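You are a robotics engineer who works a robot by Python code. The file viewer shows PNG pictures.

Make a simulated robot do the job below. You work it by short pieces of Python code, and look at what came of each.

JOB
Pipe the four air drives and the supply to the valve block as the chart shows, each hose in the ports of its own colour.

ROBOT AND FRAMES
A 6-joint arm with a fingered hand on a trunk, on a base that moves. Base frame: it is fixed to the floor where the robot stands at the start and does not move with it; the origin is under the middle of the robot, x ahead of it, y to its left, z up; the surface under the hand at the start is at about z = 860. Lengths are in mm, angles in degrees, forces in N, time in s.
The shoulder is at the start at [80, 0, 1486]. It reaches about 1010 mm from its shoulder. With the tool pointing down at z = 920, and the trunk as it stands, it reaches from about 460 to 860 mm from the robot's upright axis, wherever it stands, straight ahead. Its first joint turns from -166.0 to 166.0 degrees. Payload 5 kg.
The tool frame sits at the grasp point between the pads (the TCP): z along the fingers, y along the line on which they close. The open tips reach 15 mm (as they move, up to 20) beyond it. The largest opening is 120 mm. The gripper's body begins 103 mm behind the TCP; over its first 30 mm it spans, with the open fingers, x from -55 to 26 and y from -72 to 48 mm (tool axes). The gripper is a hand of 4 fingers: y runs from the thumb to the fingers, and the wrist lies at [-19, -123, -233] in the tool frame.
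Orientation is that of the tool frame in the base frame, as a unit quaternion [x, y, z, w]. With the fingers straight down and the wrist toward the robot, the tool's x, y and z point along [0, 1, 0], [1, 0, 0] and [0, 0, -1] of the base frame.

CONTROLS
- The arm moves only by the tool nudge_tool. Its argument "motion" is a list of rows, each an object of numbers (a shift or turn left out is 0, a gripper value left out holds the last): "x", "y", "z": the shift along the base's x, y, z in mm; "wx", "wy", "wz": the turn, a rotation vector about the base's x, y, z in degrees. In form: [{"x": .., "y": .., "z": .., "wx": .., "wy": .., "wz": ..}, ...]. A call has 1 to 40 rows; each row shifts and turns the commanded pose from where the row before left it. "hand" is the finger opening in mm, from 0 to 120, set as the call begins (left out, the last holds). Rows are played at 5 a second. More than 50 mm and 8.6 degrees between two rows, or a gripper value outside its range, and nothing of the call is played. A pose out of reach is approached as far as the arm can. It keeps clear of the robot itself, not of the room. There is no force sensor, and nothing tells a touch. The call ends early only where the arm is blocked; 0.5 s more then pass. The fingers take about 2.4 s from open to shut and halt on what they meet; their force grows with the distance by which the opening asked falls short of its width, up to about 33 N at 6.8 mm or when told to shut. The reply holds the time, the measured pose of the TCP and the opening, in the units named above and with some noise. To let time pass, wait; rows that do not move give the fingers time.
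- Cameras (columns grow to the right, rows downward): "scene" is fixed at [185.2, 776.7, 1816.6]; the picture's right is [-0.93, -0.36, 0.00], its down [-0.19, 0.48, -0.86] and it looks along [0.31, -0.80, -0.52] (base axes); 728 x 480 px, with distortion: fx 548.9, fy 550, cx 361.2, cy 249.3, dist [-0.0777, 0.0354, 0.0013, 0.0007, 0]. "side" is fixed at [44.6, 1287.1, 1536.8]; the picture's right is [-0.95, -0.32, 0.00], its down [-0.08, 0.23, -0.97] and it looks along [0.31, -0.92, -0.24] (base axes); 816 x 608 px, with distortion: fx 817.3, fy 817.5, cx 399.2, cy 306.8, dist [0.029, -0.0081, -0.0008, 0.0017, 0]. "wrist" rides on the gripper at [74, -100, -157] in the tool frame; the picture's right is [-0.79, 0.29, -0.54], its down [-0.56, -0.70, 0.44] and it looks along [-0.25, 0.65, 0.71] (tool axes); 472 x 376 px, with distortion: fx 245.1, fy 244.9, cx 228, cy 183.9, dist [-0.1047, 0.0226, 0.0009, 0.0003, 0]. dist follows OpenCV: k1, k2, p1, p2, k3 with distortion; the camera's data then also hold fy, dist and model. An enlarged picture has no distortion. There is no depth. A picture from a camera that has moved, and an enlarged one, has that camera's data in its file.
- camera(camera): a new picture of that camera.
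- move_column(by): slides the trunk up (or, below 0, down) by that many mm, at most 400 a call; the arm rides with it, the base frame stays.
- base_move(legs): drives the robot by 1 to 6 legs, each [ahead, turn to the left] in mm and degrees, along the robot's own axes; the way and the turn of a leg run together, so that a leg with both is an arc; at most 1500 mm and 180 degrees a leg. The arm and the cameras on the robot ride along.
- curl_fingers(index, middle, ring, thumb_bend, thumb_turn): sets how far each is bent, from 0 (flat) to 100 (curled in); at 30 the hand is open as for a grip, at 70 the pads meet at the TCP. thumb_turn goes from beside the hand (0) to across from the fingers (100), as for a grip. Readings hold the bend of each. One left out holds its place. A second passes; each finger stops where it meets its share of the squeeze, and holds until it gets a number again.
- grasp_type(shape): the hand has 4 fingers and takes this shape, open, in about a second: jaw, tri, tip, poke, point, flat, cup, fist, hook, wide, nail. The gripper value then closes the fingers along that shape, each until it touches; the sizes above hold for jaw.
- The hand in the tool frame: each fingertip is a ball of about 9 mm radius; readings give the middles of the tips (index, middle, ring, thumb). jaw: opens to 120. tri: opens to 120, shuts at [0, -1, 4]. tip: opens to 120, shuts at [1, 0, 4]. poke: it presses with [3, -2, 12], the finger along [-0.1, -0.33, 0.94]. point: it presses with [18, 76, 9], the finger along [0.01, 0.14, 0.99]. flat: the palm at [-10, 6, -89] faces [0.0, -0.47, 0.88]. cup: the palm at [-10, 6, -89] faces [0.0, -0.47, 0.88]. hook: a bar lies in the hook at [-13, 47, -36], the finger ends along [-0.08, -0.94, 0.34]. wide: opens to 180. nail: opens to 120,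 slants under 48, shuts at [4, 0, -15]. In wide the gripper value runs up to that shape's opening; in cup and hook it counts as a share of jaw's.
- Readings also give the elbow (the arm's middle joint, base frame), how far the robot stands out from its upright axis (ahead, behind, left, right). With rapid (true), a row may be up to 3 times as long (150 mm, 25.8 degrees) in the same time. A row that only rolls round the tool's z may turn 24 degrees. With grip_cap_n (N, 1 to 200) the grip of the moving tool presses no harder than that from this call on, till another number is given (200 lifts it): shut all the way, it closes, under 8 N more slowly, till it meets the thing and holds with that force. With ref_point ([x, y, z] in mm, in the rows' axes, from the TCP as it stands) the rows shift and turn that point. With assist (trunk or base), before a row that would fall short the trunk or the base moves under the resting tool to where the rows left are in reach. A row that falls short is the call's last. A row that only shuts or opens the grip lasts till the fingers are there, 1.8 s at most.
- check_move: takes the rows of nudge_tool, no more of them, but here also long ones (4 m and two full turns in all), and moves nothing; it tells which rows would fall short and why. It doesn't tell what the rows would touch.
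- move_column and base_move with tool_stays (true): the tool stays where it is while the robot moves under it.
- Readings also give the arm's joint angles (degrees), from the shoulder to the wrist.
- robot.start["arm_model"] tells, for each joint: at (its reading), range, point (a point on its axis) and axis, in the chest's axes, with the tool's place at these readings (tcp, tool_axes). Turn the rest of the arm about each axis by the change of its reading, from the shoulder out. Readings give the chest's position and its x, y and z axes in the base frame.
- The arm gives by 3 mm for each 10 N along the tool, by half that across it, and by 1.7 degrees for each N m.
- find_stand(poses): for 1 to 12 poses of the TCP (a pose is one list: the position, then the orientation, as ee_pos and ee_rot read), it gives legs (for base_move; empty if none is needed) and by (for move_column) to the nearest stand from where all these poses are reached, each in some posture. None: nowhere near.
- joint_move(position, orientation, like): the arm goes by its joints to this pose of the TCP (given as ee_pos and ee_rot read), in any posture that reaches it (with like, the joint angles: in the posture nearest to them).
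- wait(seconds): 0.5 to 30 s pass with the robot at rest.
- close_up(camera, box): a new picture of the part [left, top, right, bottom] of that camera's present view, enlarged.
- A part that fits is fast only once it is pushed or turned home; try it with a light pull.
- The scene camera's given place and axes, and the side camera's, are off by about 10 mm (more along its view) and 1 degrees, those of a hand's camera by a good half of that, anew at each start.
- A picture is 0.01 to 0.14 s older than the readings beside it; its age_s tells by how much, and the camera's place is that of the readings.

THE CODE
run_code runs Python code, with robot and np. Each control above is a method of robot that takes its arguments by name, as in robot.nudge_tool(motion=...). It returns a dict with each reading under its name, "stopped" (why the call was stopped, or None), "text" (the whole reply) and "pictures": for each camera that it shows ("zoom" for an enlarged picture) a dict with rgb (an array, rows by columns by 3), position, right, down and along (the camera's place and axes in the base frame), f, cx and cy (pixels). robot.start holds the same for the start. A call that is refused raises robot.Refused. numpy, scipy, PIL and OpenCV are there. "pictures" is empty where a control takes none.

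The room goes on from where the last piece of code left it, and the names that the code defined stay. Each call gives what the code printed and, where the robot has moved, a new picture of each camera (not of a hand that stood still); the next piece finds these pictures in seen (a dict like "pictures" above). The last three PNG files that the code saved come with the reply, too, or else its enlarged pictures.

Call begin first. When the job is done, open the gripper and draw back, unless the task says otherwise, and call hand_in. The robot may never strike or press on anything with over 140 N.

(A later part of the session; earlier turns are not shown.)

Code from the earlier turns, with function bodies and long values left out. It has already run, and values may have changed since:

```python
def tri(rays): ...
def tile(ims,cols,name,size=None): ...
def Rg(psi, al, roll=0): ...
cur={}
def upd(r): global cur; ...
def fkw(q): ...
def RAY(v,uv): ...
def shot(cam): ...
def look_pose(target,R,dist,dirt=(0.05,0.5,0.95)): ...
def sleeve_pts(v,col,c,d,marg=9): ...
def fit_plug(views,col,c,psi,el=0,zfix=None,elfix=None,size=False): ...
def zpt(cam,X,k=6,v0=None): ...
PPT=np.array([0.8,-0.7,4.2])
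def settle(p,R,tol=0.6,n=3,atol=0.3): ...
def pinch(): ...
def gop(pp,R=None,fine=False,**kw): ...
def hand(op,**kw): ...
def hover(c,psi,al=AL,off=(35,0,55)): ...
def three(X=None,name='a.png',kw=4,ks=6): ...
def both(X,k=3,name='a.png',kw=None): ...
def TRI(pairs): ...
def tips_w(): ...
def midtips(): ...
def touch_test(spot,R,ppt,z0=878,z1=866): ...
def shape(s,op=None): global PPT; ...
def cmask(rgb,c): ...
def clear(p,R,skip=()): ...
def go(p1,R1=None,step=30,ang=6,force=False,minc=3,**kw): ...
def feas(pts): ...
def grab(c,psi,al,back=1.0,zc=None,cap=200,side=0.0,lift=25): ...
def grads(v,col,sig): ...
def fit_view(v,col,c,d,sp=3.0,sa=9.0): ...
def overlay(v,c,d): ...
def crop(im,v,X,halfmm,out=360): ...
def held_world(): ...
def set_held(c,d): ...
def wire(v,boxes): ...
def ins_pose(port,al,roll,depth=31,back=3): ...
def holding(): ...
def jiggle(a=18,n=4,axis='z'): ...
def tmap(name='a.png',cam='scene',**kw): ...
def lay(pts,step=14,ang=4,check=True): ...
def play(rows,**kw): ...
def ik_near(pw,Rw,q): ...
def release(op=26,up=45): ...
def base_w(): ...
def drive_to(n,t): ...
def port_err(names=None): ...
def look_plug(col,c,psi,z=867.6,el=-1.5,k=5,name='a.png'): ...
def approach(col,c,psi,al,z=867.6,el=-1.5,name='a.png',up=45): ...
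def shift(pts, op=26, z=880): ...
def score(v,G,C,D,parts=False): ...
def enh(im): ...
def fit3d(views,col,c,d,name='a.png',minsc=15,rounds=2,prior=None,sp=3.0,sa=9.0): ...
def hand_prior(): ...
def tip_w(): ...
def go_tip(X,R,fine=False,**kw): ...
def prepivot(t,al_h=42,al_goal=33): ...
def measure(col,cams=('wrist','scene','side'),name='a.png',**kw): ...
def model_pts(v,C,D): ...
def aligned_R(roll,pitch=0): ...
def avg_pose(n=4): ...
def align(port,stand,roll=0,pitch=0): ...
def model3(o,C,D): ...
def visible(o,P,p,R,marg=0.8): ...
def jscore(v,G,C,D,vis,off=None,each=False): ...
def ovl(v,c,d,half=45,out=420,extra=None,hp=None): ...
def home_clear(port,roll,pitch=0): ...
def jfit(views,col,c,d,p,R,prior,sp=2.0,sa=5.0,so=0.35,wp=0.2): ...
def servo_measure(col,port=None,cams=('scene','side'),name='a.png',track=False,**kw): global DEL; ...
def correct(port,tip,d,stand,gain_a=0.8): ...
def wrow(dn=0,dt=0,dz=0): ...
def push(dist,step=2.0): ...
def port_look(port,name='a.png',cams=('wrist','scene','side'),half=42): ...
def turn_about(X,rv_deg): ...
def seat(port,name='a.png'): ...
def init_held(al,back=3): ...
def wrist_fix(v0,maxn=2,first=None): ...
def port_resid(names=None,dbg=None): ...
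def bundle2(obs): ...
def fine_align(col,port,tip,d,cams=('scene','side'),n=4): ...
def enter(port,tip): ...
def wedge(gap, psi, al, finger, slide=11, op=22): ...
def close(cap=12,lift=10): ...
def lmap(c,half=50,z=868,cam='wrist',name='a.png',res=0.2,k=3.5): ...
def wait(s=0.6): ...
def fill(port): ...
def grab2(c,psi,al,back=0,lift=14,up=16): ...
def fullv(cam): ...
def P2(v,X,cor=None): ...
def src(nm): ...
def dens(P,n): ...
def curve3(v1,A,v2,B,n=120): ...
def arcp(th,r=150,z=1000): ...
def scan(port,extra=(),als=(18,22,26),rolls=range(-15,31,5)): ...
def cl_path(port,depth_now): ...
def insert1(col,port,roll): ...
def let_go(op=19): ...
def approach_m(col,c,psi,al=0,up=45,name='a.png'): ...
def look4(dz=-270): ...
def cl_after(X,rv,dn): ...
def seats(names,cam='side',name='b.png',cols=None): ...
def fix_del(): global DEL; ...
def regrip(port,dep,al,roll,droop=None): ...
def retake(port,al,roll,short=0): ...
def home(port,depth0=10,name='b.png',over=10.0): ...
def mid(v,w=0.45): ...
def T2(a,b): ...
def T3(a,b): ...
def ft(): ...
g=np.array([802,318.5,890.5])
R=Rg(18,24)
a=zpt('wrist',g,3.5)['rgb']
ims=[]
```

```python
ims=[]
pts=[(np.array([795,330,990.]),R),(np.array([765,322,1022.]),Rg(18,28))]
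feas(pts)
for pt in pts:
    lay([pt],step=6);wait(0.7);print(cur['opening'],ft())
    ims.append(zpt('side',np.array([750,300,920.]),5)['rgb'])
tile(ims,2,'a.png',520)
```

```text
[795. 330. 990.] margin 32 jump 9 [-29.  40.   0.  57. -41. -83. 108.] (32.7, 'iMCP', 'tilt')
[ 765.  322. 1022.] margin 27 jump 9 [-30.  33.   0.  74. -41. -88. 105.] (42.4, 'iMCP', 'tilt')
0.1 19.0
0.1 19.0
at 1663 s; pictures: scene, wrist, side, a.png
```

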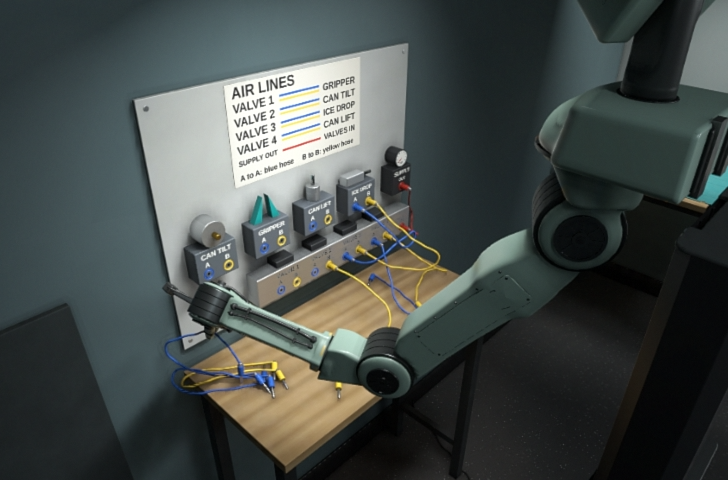

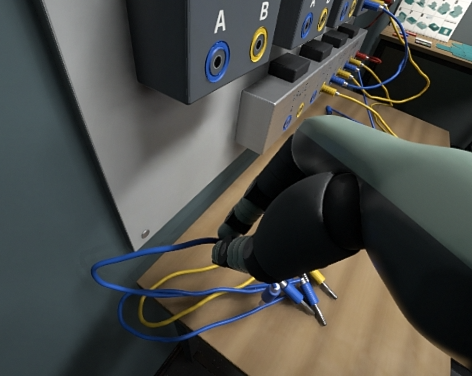

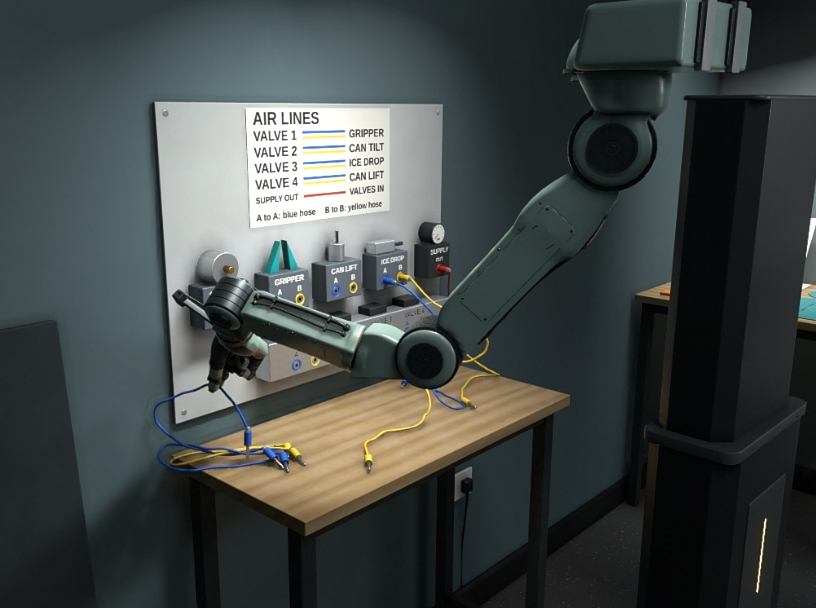

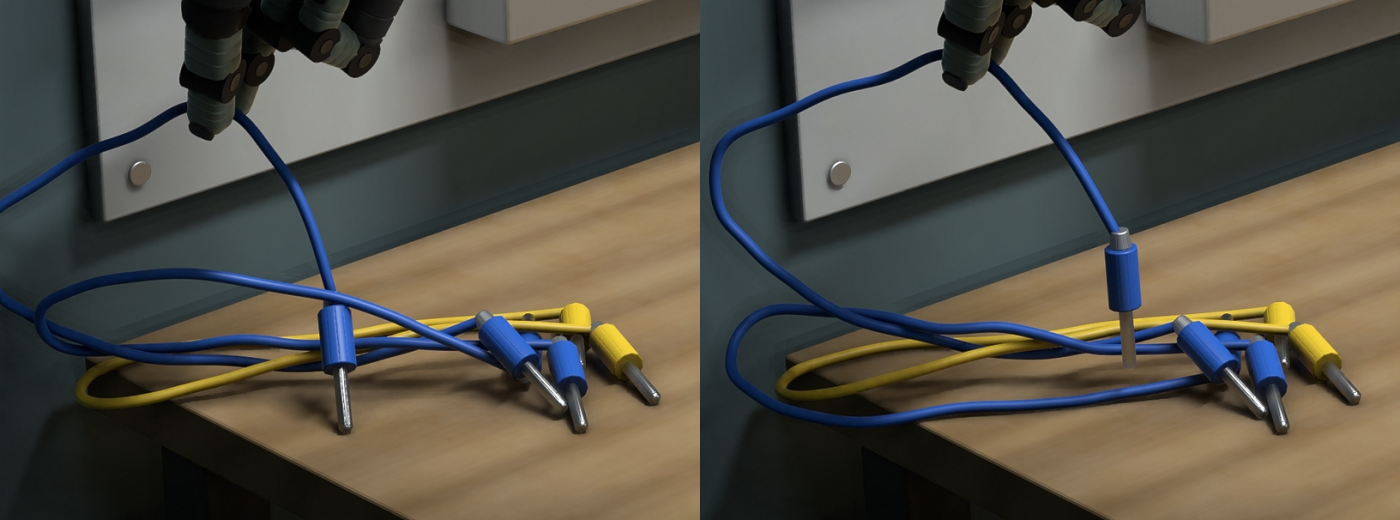

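```python
X=np.array([745,290,880.])
a=zpt('scene',X,7);b=zpt('wrist',X,2.6)
tile([enh(a['rgb'])],1,'a.png',760);tile([enh(b['rgb'])],1,'b.png',752)
```

```text
at 1663 s; pictures: a.png, b.png
```

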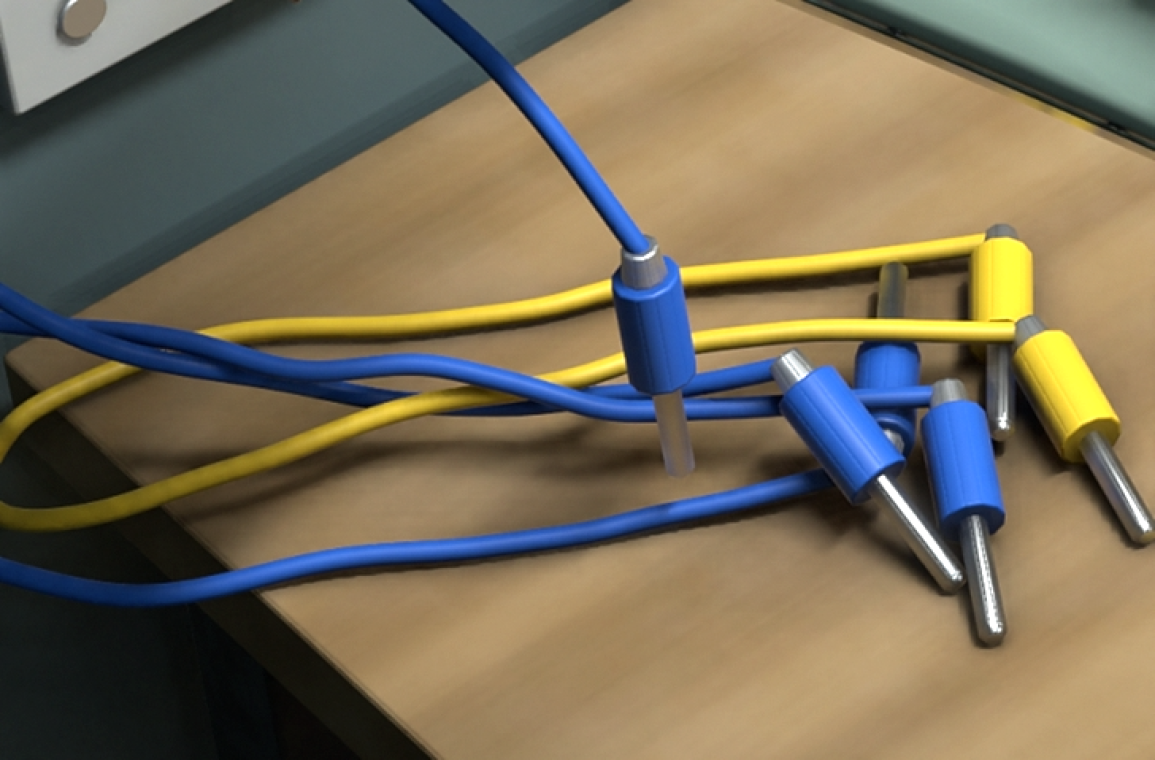

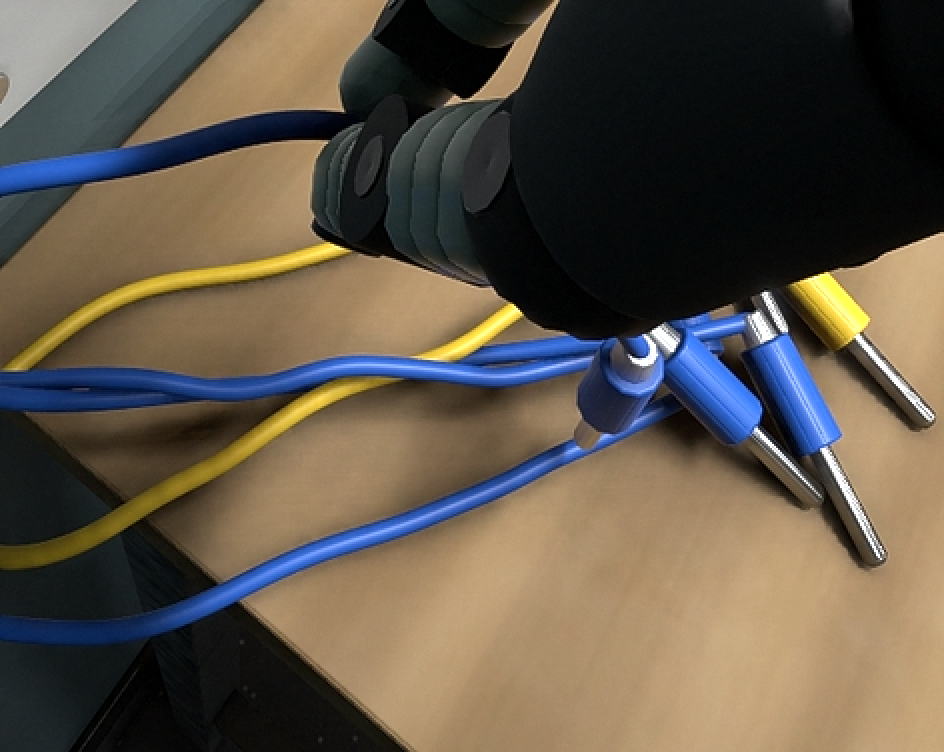

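```python
pts=[(np.array([740,335,1040.]),Rg(20,28)),(np.array([660,310,1040.]),Rg(25,28)),(np.array([590,270,1030.]),Rg(30,26))]
feas(pts)
lay(pts,step=9);wait(1);print(ft())
vs=both(np.array([680,300,920.]),3.8,'a.png')
```

```text
[ 740.  335. 1040.] margin 24 jump 4 [-32.  30.   0.  81. -41. -91. 101.] (62.4, 'iPIP', 'tilt')
[ 660.  310. 1040.] margin 20 jump 7 [-33.  18.   0. 102. -40. -95.  94.] (92.7, 'iPIP', 'tilt')
[ 590.  270. 1030.] margin 19 jump 5 [-32.   7.   0. 116. -37. -96.  86.] (162.7, 'iPIP', 'tilt')
19.0
at 1670 s; pictures: scene, wrist, side, a.png
```

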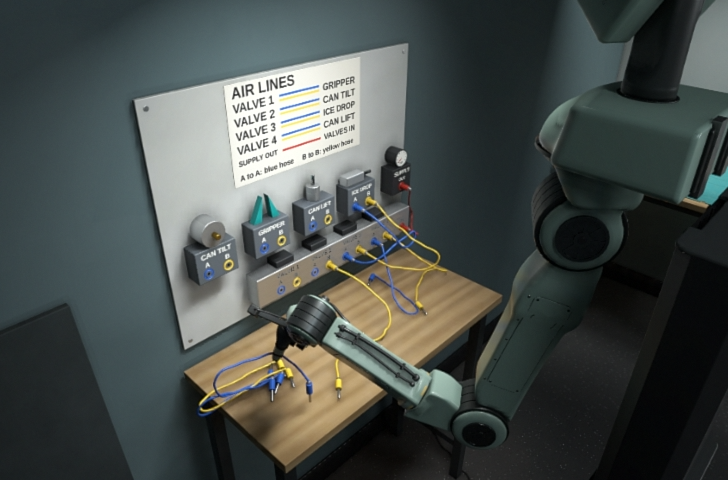

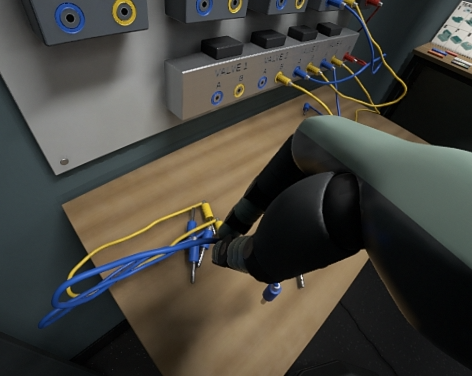

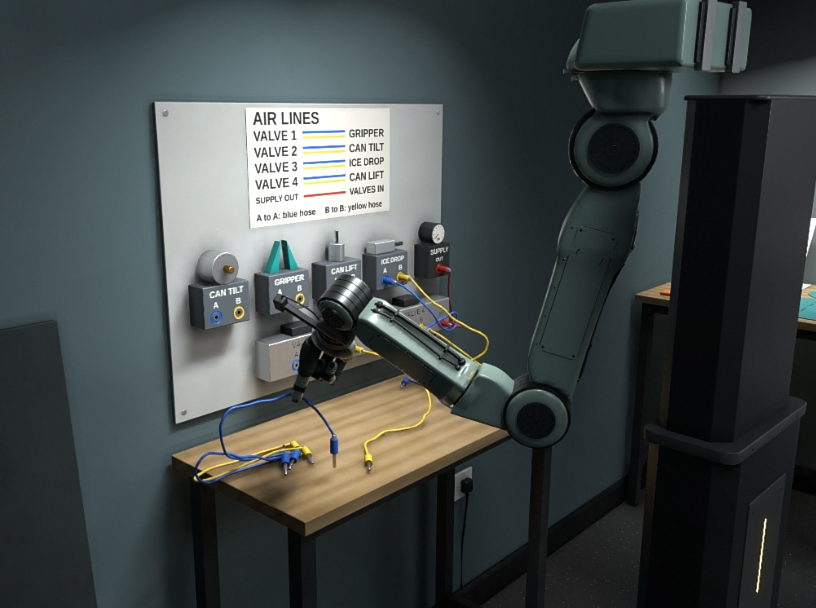

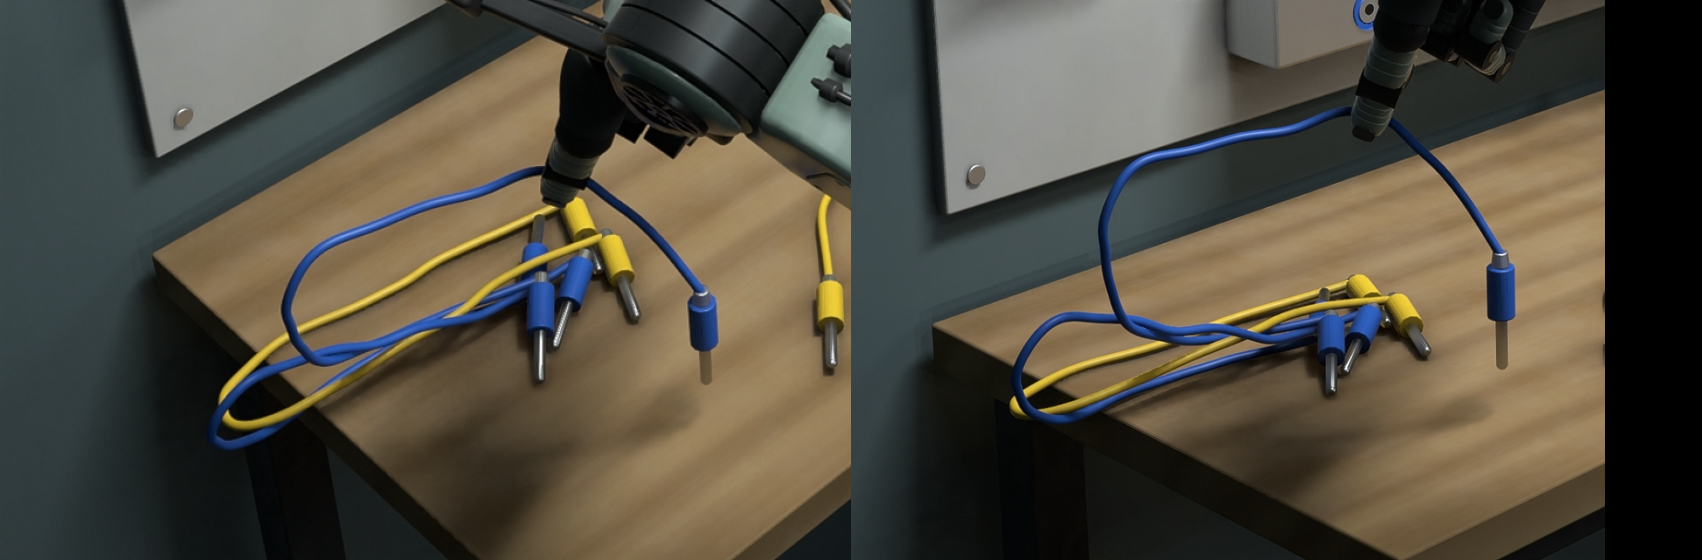

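```python
vw=shot('wrist')
Xt,e=tri([RAY(vs[1],np.array([650,368])*606/560),RAY(vw,np.array([263.,302]))]);print(Xt,e,Xt-pinch())
off=Xt-pinch()
tgt=np.array([560,235,862.])
p1=tgt-off+[0,0,14]
lay([(p1,Rg(35,24))],step=7);wait(1.5)
lay([(p1+[0,0,-16],Rg(35,24)),(p1+[14,4,-34],Rg(38,22))],step=4);wait(0.5)
vs=both(np.array([640,290,900.]),4,'a.png');print(pinch())
```

```text
[543.43  228.178 886.753] [0.20065638354414955, 0.2006563835441898] [ -47.297  -41.915 -143.539]
[621.983 282.153 985.591]
at 1676 s; pictures: scene, wrist, side, a.png
```

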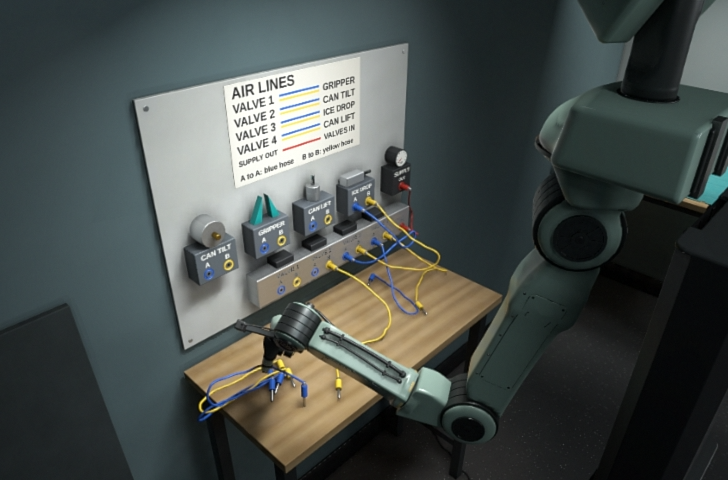

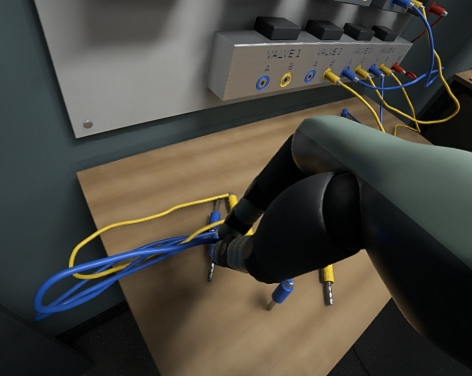

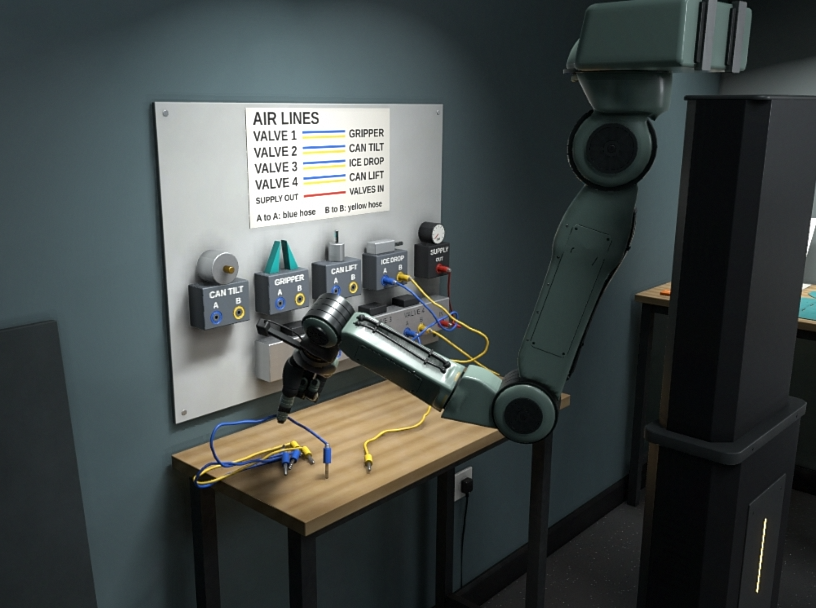

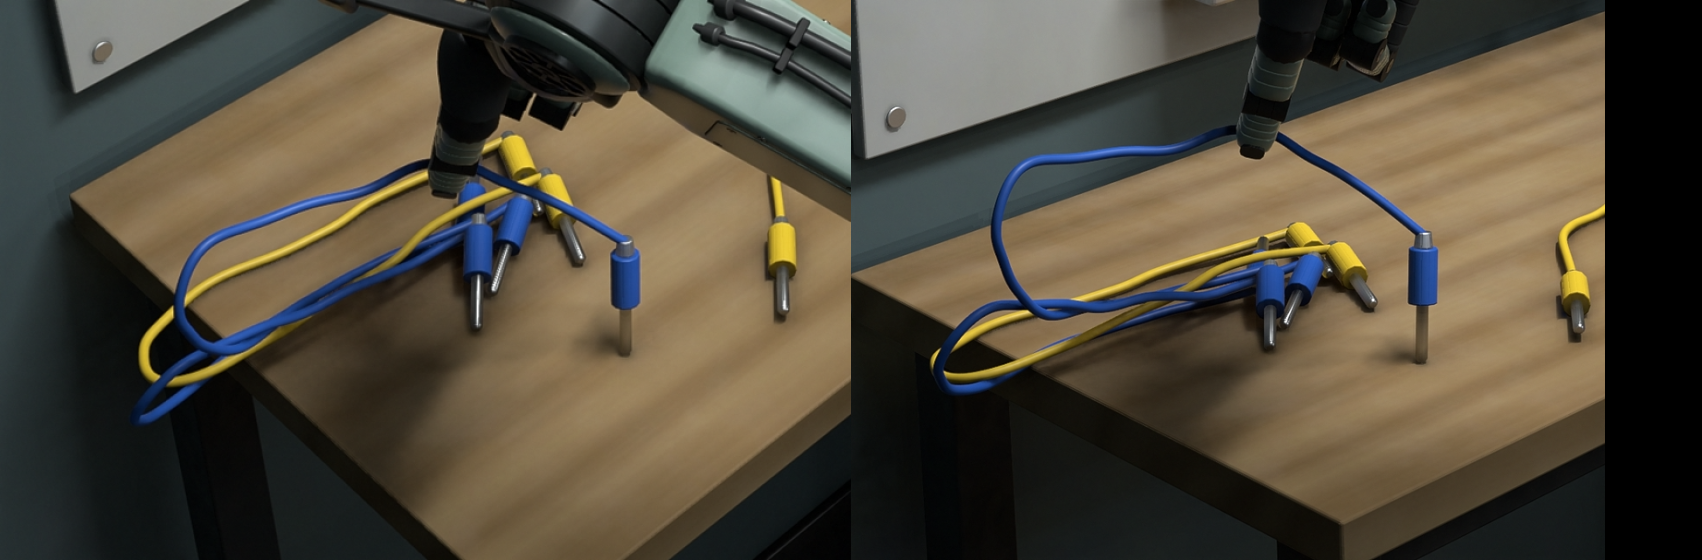

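```python
pts=[(np.array([612,278,1018.]),Rg(40,22)),(np.array([600,245,1016.]),Rg(65,20))]
feas(pts);lay(pts,step=6);wait(1.5)
vw=shot('wrist');vs=both(np.array([620,260,900.]),4,'a.png')
```

```text
[ 612.  278. 1018.] margin 24 jump 3 [-28.   9.   0. 113. -31. -91.  75.] (162.8, 'rPIP', 'table')
[ 600.  245. 1016.] margin 22 jump 7 [-15.   4.   0. 119. -10. -83.  43.] (165.2, 'iPIP', 'tilt')
at 1681 s; pictures: scene, wrist, side, a.png
```

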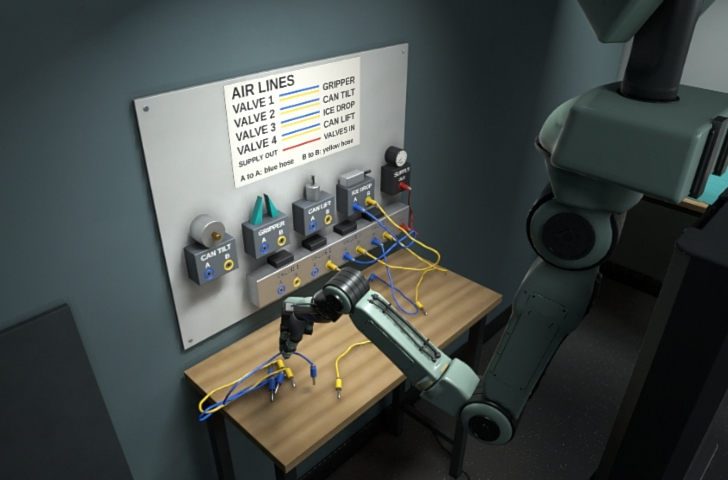

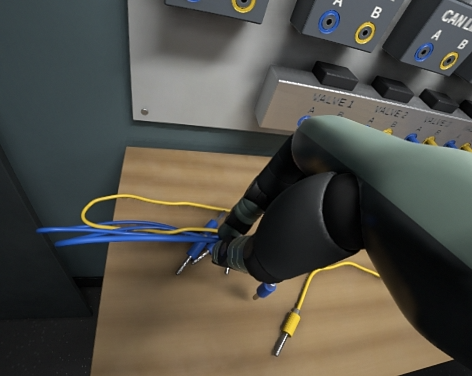

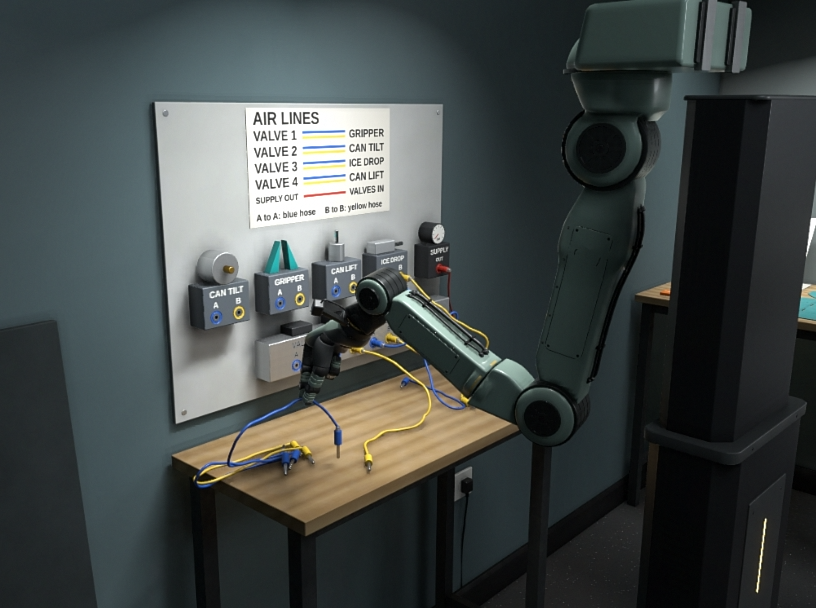

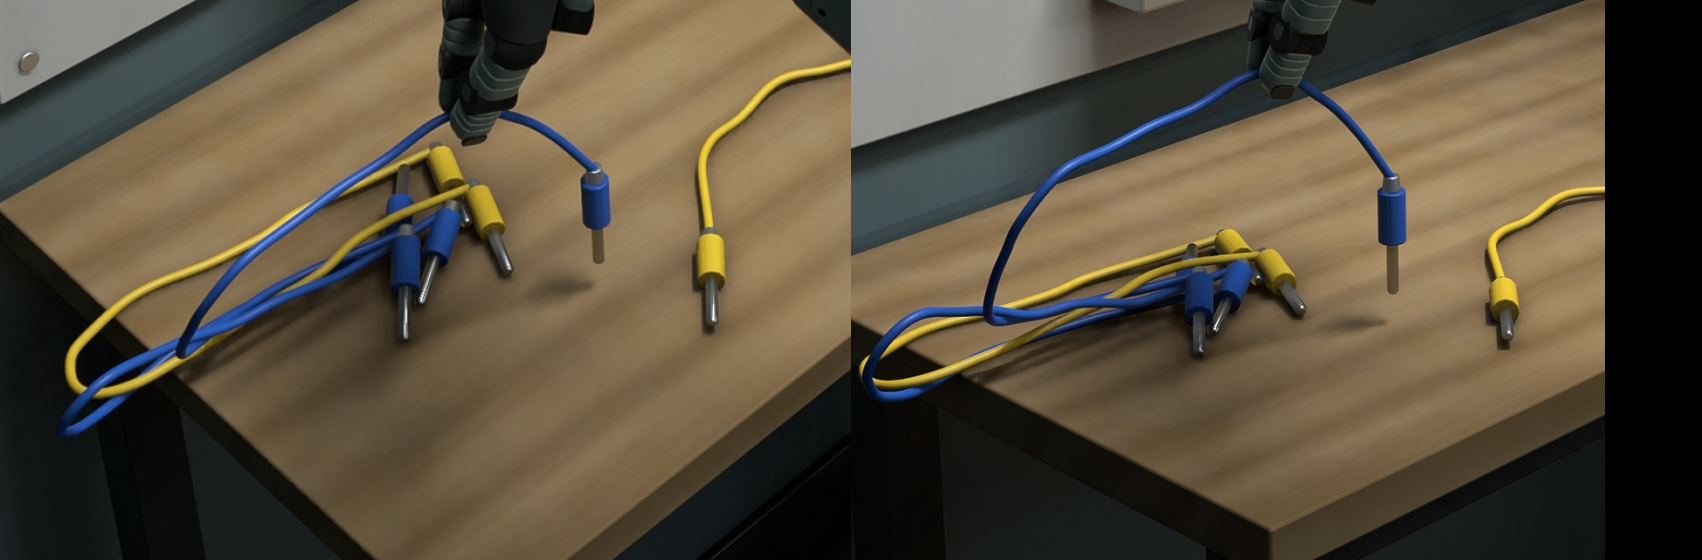

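```python
Xt,e=tri([RAY(vs[1],np.array([1393-851,292])*606/560),RAY(vw,np.array([254.,299]))]);print(Xt,e,Xt-pinch())
off=Xt-pinch();tgt=np.array([570,186,861.]);p1=tgt-off
pts=[(p1+[0,0,12],Rg(70,20)),(p1+[0,3,-3],Rg(70,20)),(p1+[0,32,-25],Rg(75,18)),(np.array([578,318,935.]),Rg(80,14)),(np.array([578,338,895.]),Rg(82,10))]
feas(pts);lay(pts[:1],step=5);wait(1.0);lay(pts[1:],step=5);wait(0.5)
vs=both(np.array([620,280,890.]),4,'a.png')
```

```text
[582.766 179.495 878.144] [0.12957496669332608, 0.12957496669342036] [ -16.681  -65.348 -136.191]
[ 587.  251. 1009.] margin 20 jump 5 [-15.   2.   0. 120.  -6. -81.  39.] (171.8, 'rPIP', 'table')
[587. 254. 994.] margin 19 jump 3 [-15.   1.   0. 118.  -6. -79.  39.] (156.8, 'rPIP', 'table')
[587. 283. 972.] margin 20 jump 2 [-18.   2.   0. 114.  -6. -76.  37.] (136.6, 'rPIP', 'table')
[578. 318. 935.] margin 20 jump 3 [-24.   2.   0. 108.  -9. -73.  37.] (102.8, 'rPIP', 'table')
[578. 338. 895.] margin 21 jump 4 [-28.   4.   0. 101. -14. -69.  38.] (66.1, 'rPIP', 'table')
at 1691 s; pictures: scene, wrist, side, a.png
```

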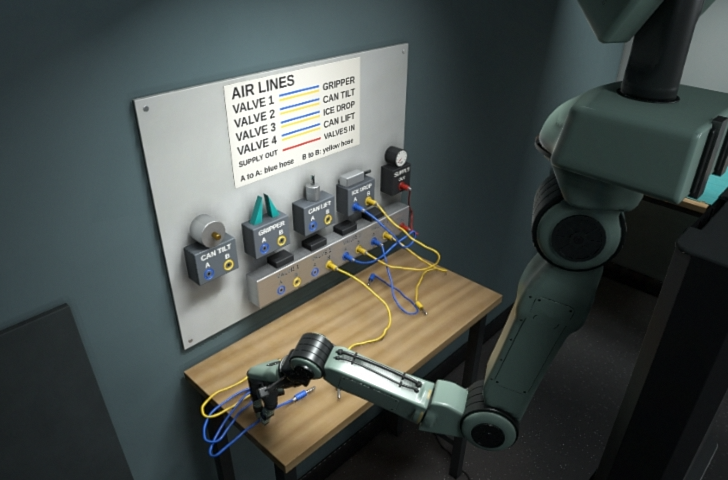

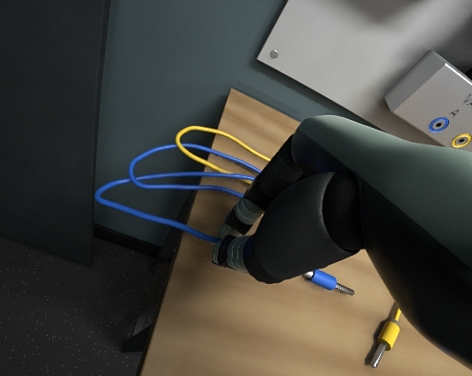

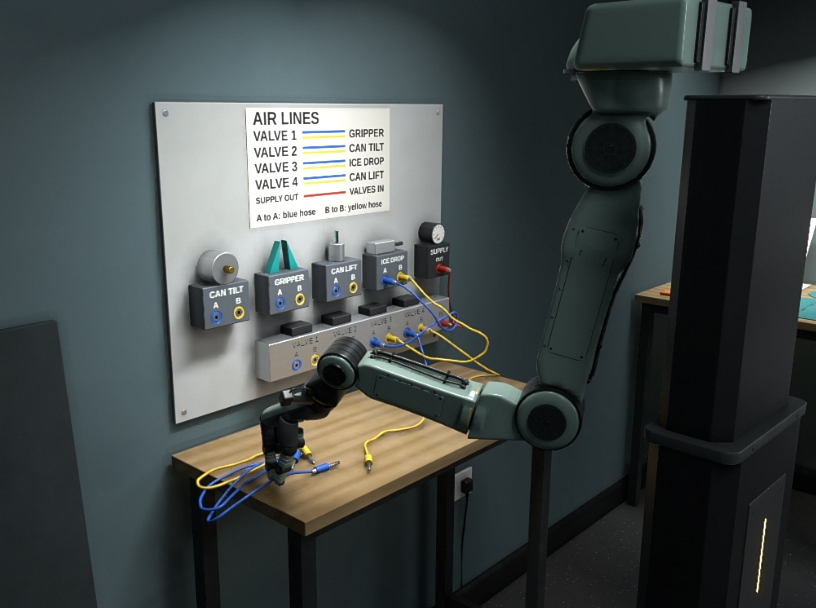

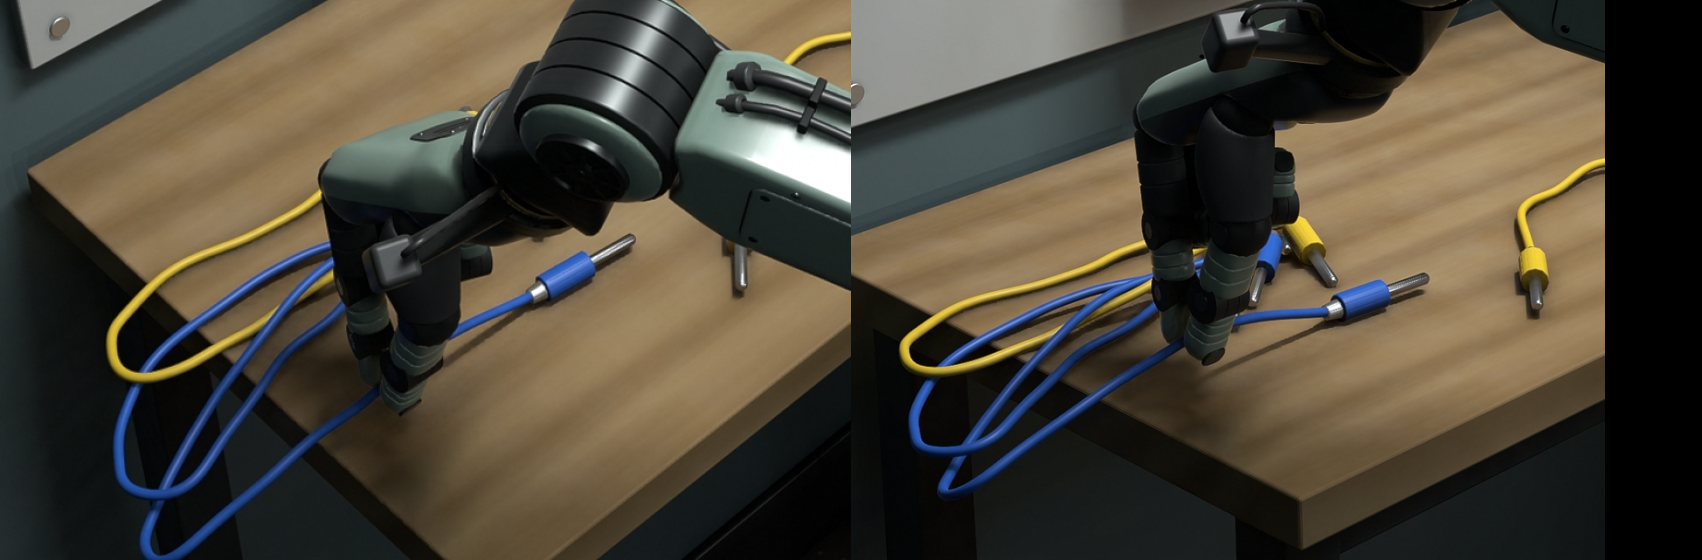

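```python
lay([(np.array([578,335,876.]),Rg(84,6))],step=5)
hand(24,grip_cap_n=200);wait(0.5)
lay([(np.array([578,330,950.]),Rg(80,8))],step=12)
R=Rg(50,8);p=look_pose([670,300,865],R,320,dirt=(0.25,0.35,0.95));print(p)
feas([(p+R@PPT,R)]);go(p,R);wait(0.5)
im=lmap((670,330),170,res=0.34,k=1.4,name='a.png')
vs=both(np.array([670,310,870.]),5,'b.png')
```

```text
opening 24.9 [0.3, 21.3, 4.4] [-1.0, -22.4, 2.7]
[556.364 176.085 977.229]
[557. 178. 973.] margin 18 jump 3 [-18.   0.   0. 119. -26. -91.  52.] (127.2, 'rPIP', 'table')
at 1698 s; pictures: scene, wrist, side, a.png, b.png
```

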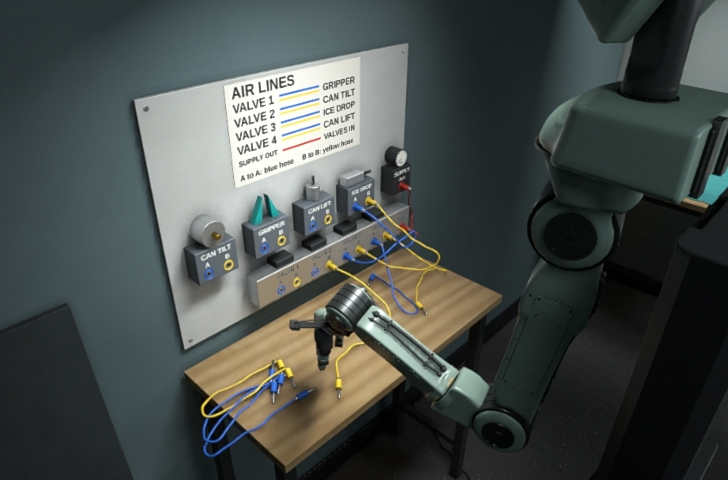

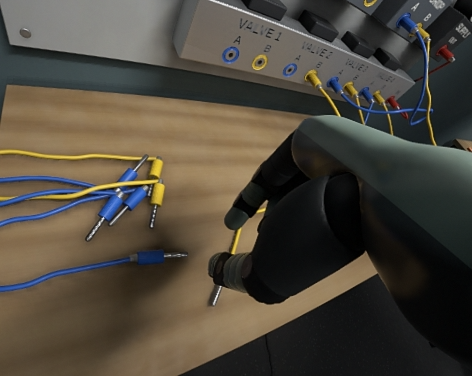

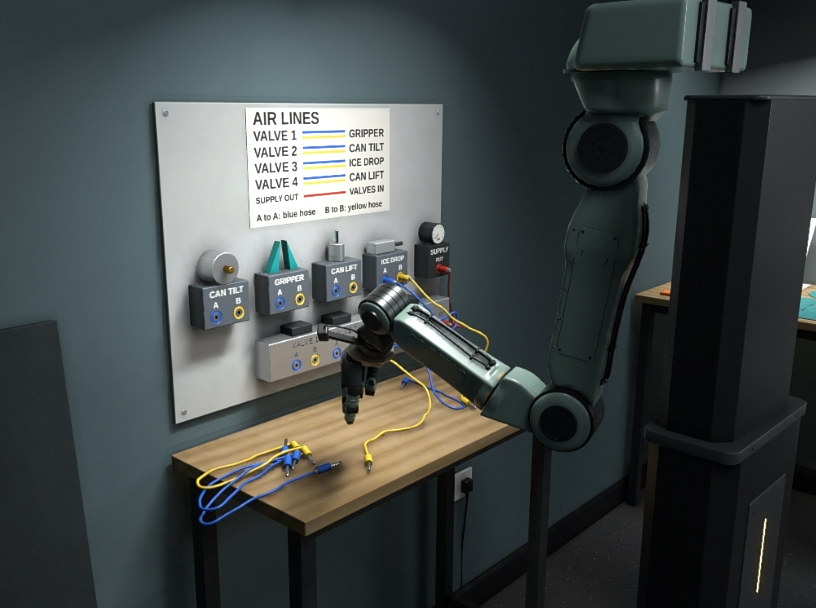

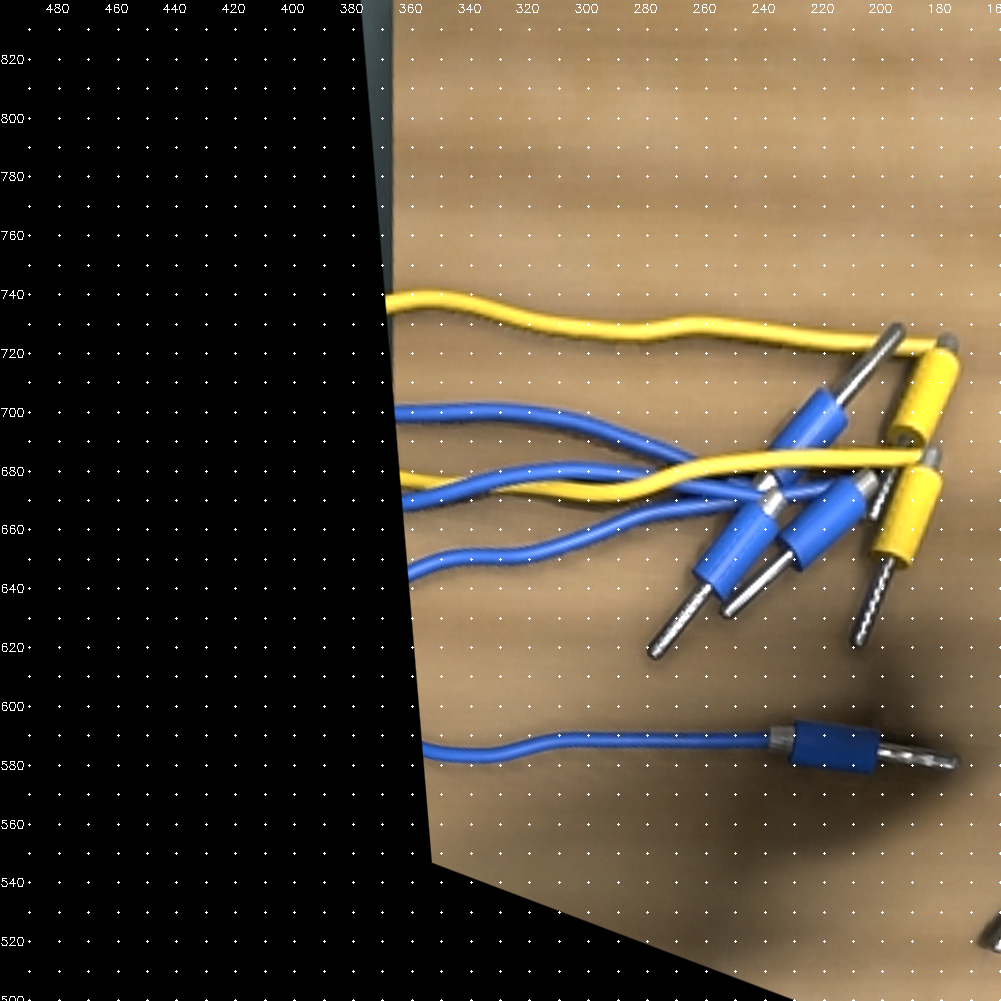

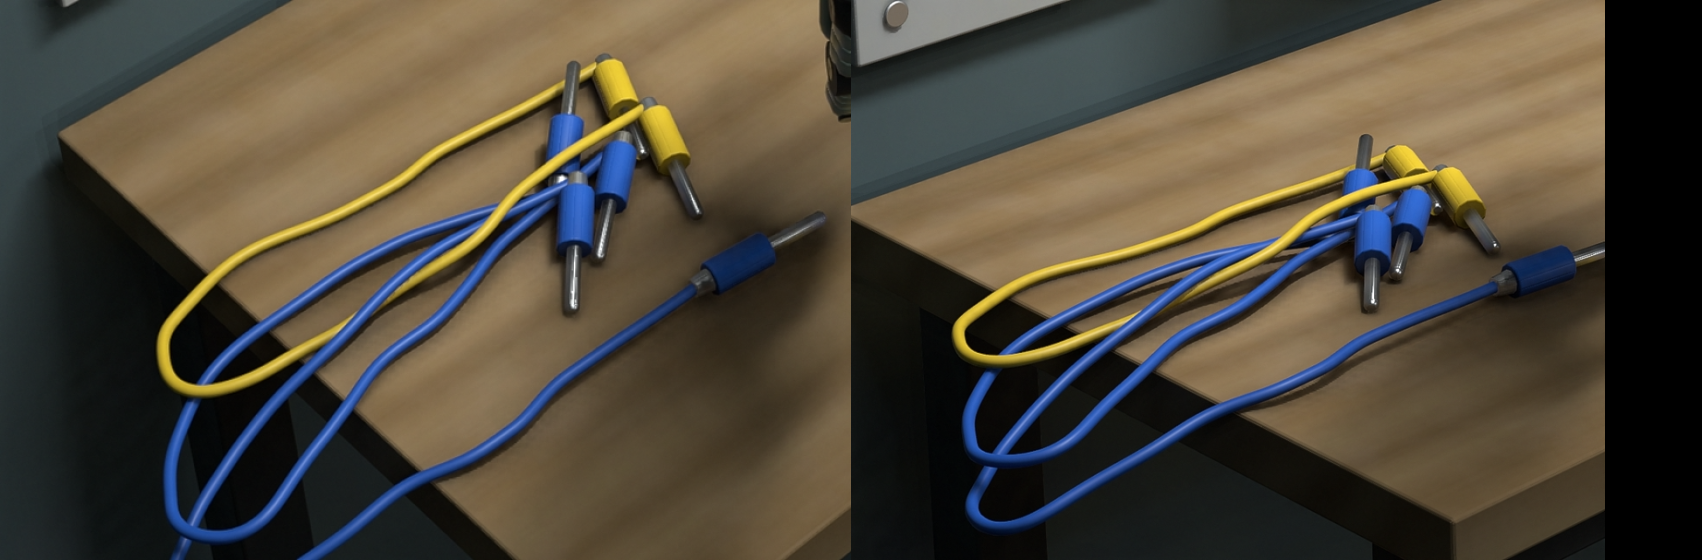

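```python
X=np.array([680,240,875.])
v1=zpt('wrist',X,4);v2=zpt('side',X,12)
tile([enh(v1['rgb'])],1,'a.png',752);tile([enh(v2['rgb'])],1,'b.png',758)
```

```text
at 1698 s; pictures: a.png, b.png
```

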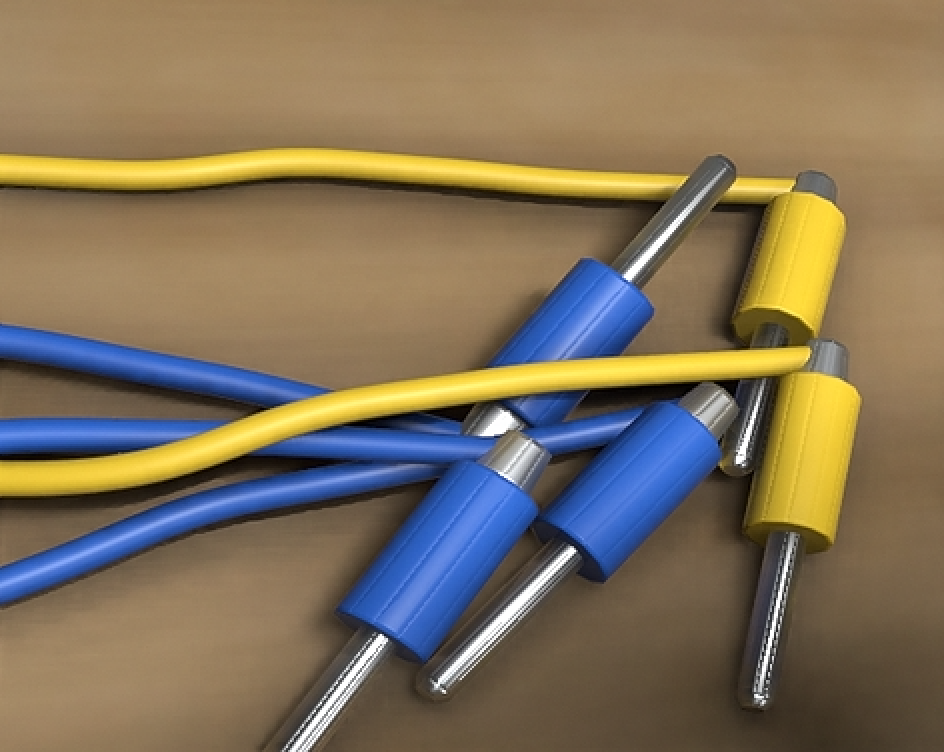

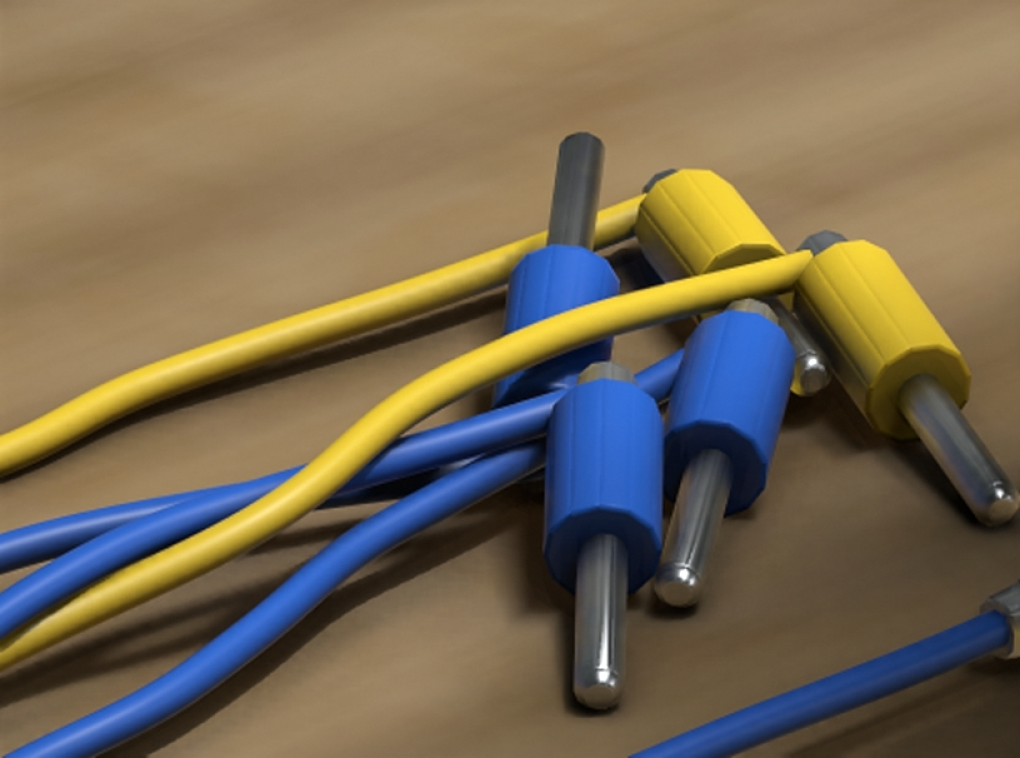

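```python
scan('V1B',(),als=(18,22,28,33),rolls=(-20,-15,-10,-5,0,5,10,20))
scan('V2A',('V1B',),als=(22,28,33),rolls=(-10,-6,-3,0,3,6,10))
scan('V2A',(),als=(22,28,33),rolls=(-15,-10,-6,-3,0,3))
scan('V1A',('V1B','V2A'),als=(18,22,28),rolls=(-10,-6,-3,0,3,6,10))
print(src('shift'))
```

```text
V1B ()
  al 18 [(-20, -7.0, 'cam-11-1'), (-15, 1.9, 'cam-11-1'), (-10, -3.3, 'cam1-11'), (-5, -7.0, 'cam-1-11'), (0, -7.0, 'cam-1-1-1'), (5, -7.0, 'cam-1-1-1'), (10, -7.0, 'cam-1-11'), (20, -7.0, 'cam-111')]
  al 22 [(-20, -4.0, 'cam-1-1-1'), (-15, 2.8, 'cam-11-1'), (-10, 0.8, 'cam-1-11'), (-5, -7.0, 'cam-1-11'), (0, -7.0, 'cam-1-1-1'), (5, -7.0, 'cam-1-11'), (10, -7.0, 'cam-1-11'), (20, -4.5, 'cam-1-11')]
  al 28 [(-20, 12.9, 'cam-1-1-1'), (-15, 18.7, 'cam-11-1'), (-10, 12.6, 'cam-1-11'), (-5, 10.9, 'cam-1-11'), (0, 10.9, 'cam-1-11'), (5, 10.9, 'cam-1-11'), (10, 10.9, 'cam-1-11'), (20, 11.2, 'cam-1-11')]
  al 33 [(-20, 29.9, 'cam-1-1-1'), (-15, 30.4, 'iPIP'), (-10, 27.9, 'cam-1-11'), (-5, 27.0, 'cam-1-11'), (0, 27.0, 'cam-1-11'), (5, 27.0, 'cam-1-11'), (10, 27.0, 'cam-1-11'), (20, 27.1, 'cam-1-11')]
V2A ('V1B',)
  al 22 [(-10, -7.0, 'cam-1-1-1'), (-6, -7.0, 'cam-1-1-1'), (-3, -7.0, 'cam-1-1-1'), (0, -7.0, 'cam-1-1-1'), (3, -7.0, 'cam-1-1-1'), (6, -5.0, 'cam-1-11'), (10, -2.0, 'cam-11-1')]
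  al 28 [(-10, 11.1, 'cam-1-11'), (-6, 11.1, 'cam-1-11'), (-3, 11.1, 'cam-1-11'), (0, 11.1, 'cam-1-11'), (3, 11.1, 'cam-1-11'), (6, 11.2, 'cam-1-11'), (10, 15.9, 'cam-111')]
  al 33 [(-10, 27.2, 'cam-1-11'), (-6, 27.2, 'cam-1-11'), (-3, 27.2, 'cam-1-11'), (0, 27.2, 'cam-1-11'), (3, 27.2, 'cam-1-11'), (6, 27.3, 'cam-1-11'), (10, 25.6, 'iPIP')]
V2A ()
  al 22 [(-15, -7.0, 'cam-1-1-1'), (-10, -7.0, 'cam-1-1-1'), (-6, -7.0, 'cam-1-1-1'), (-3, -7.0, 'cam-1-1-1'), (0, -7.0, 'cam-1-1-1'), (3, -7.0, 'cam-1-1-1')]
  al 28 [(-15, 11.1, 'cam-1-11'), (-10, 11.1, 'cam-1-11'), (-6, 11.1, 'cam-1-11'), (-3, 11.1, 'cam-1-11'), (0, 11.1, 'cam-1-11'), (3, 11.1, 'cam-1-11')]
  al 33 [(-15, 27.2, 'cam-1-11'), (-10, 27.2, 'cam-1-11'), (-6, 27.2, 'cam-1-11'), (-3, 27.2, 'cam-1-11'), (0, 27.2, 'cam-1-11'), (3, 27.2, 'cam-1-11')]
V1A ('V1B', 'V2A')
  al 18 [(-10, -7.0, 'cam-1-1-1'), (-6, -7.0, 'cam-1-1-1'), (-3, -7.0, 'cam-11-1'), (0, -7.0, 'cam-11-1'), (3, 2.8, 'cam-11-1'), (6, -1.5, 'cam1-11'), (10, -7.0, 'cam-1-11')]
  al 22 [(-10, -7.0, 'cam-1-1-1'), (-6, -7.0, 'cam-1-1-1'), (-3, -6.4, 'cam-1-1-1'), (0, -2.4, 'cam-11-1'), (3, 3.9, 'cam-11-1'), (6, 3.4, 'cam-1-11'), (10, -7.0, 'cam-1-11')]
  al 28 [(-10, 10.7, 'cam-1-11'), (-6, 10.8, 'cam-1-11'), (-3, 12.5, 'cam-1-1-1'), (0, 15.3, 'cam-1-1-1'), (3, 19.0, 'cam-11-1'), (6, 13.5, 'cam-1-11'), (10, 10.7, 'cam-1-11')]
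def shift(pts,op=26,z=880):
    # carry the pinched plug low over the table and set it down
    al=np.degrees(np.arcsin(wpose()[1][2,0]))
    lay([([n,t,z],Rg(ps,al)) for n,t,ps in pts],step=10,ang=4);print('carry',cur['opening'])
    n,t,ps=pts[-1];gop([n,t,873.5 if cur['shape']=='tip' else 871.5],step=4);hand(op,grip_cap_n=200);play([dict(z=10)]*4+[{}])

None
at 1698 s; pictures: none, as the robot has not moved
```

```python
hand(22,grip_cap_n=200)
R=Rg(-10,5);g=np.array([631,198,871.5])
feas([(g+[0,0,40],R),(g,R),(g+[2,-32,0],Rg(5,5))])
lay([(g+[-10,0,60],R)],step=16,ang=6);gop(g+[0,0,14],R,fine=True);wait(0.3)
a=zpt('wrist',g+[15,5,-3],3.5)['rgb'];b=zpt('side',g+[15,5,0],10)['rgb'];tile([a,b],2,'a.png',500)
```

```text
opening 20.9 [0.3, 19.1, 5.4] [1.0, -19.9, 3.2]
[631. 198. 912.] margin 4 jump 6 [ -23.   28.    0.   70.  -36. -111.  114.] (86.3, 'rPIP', 'table')
[631. 198. 872.] margin 7 jump 4 [ -23.   28.    0.   63.  -35. -105.  118.] (46.3, 'rPIP', 'table')
[633. 166. 872.] margin 12 jump 6 [-20.  21.   0.  74. -37. -98. 101.] (46.3, 'rPIP', 'table')
at 1705 s; pictures: scene, wrist, side, a.png
```

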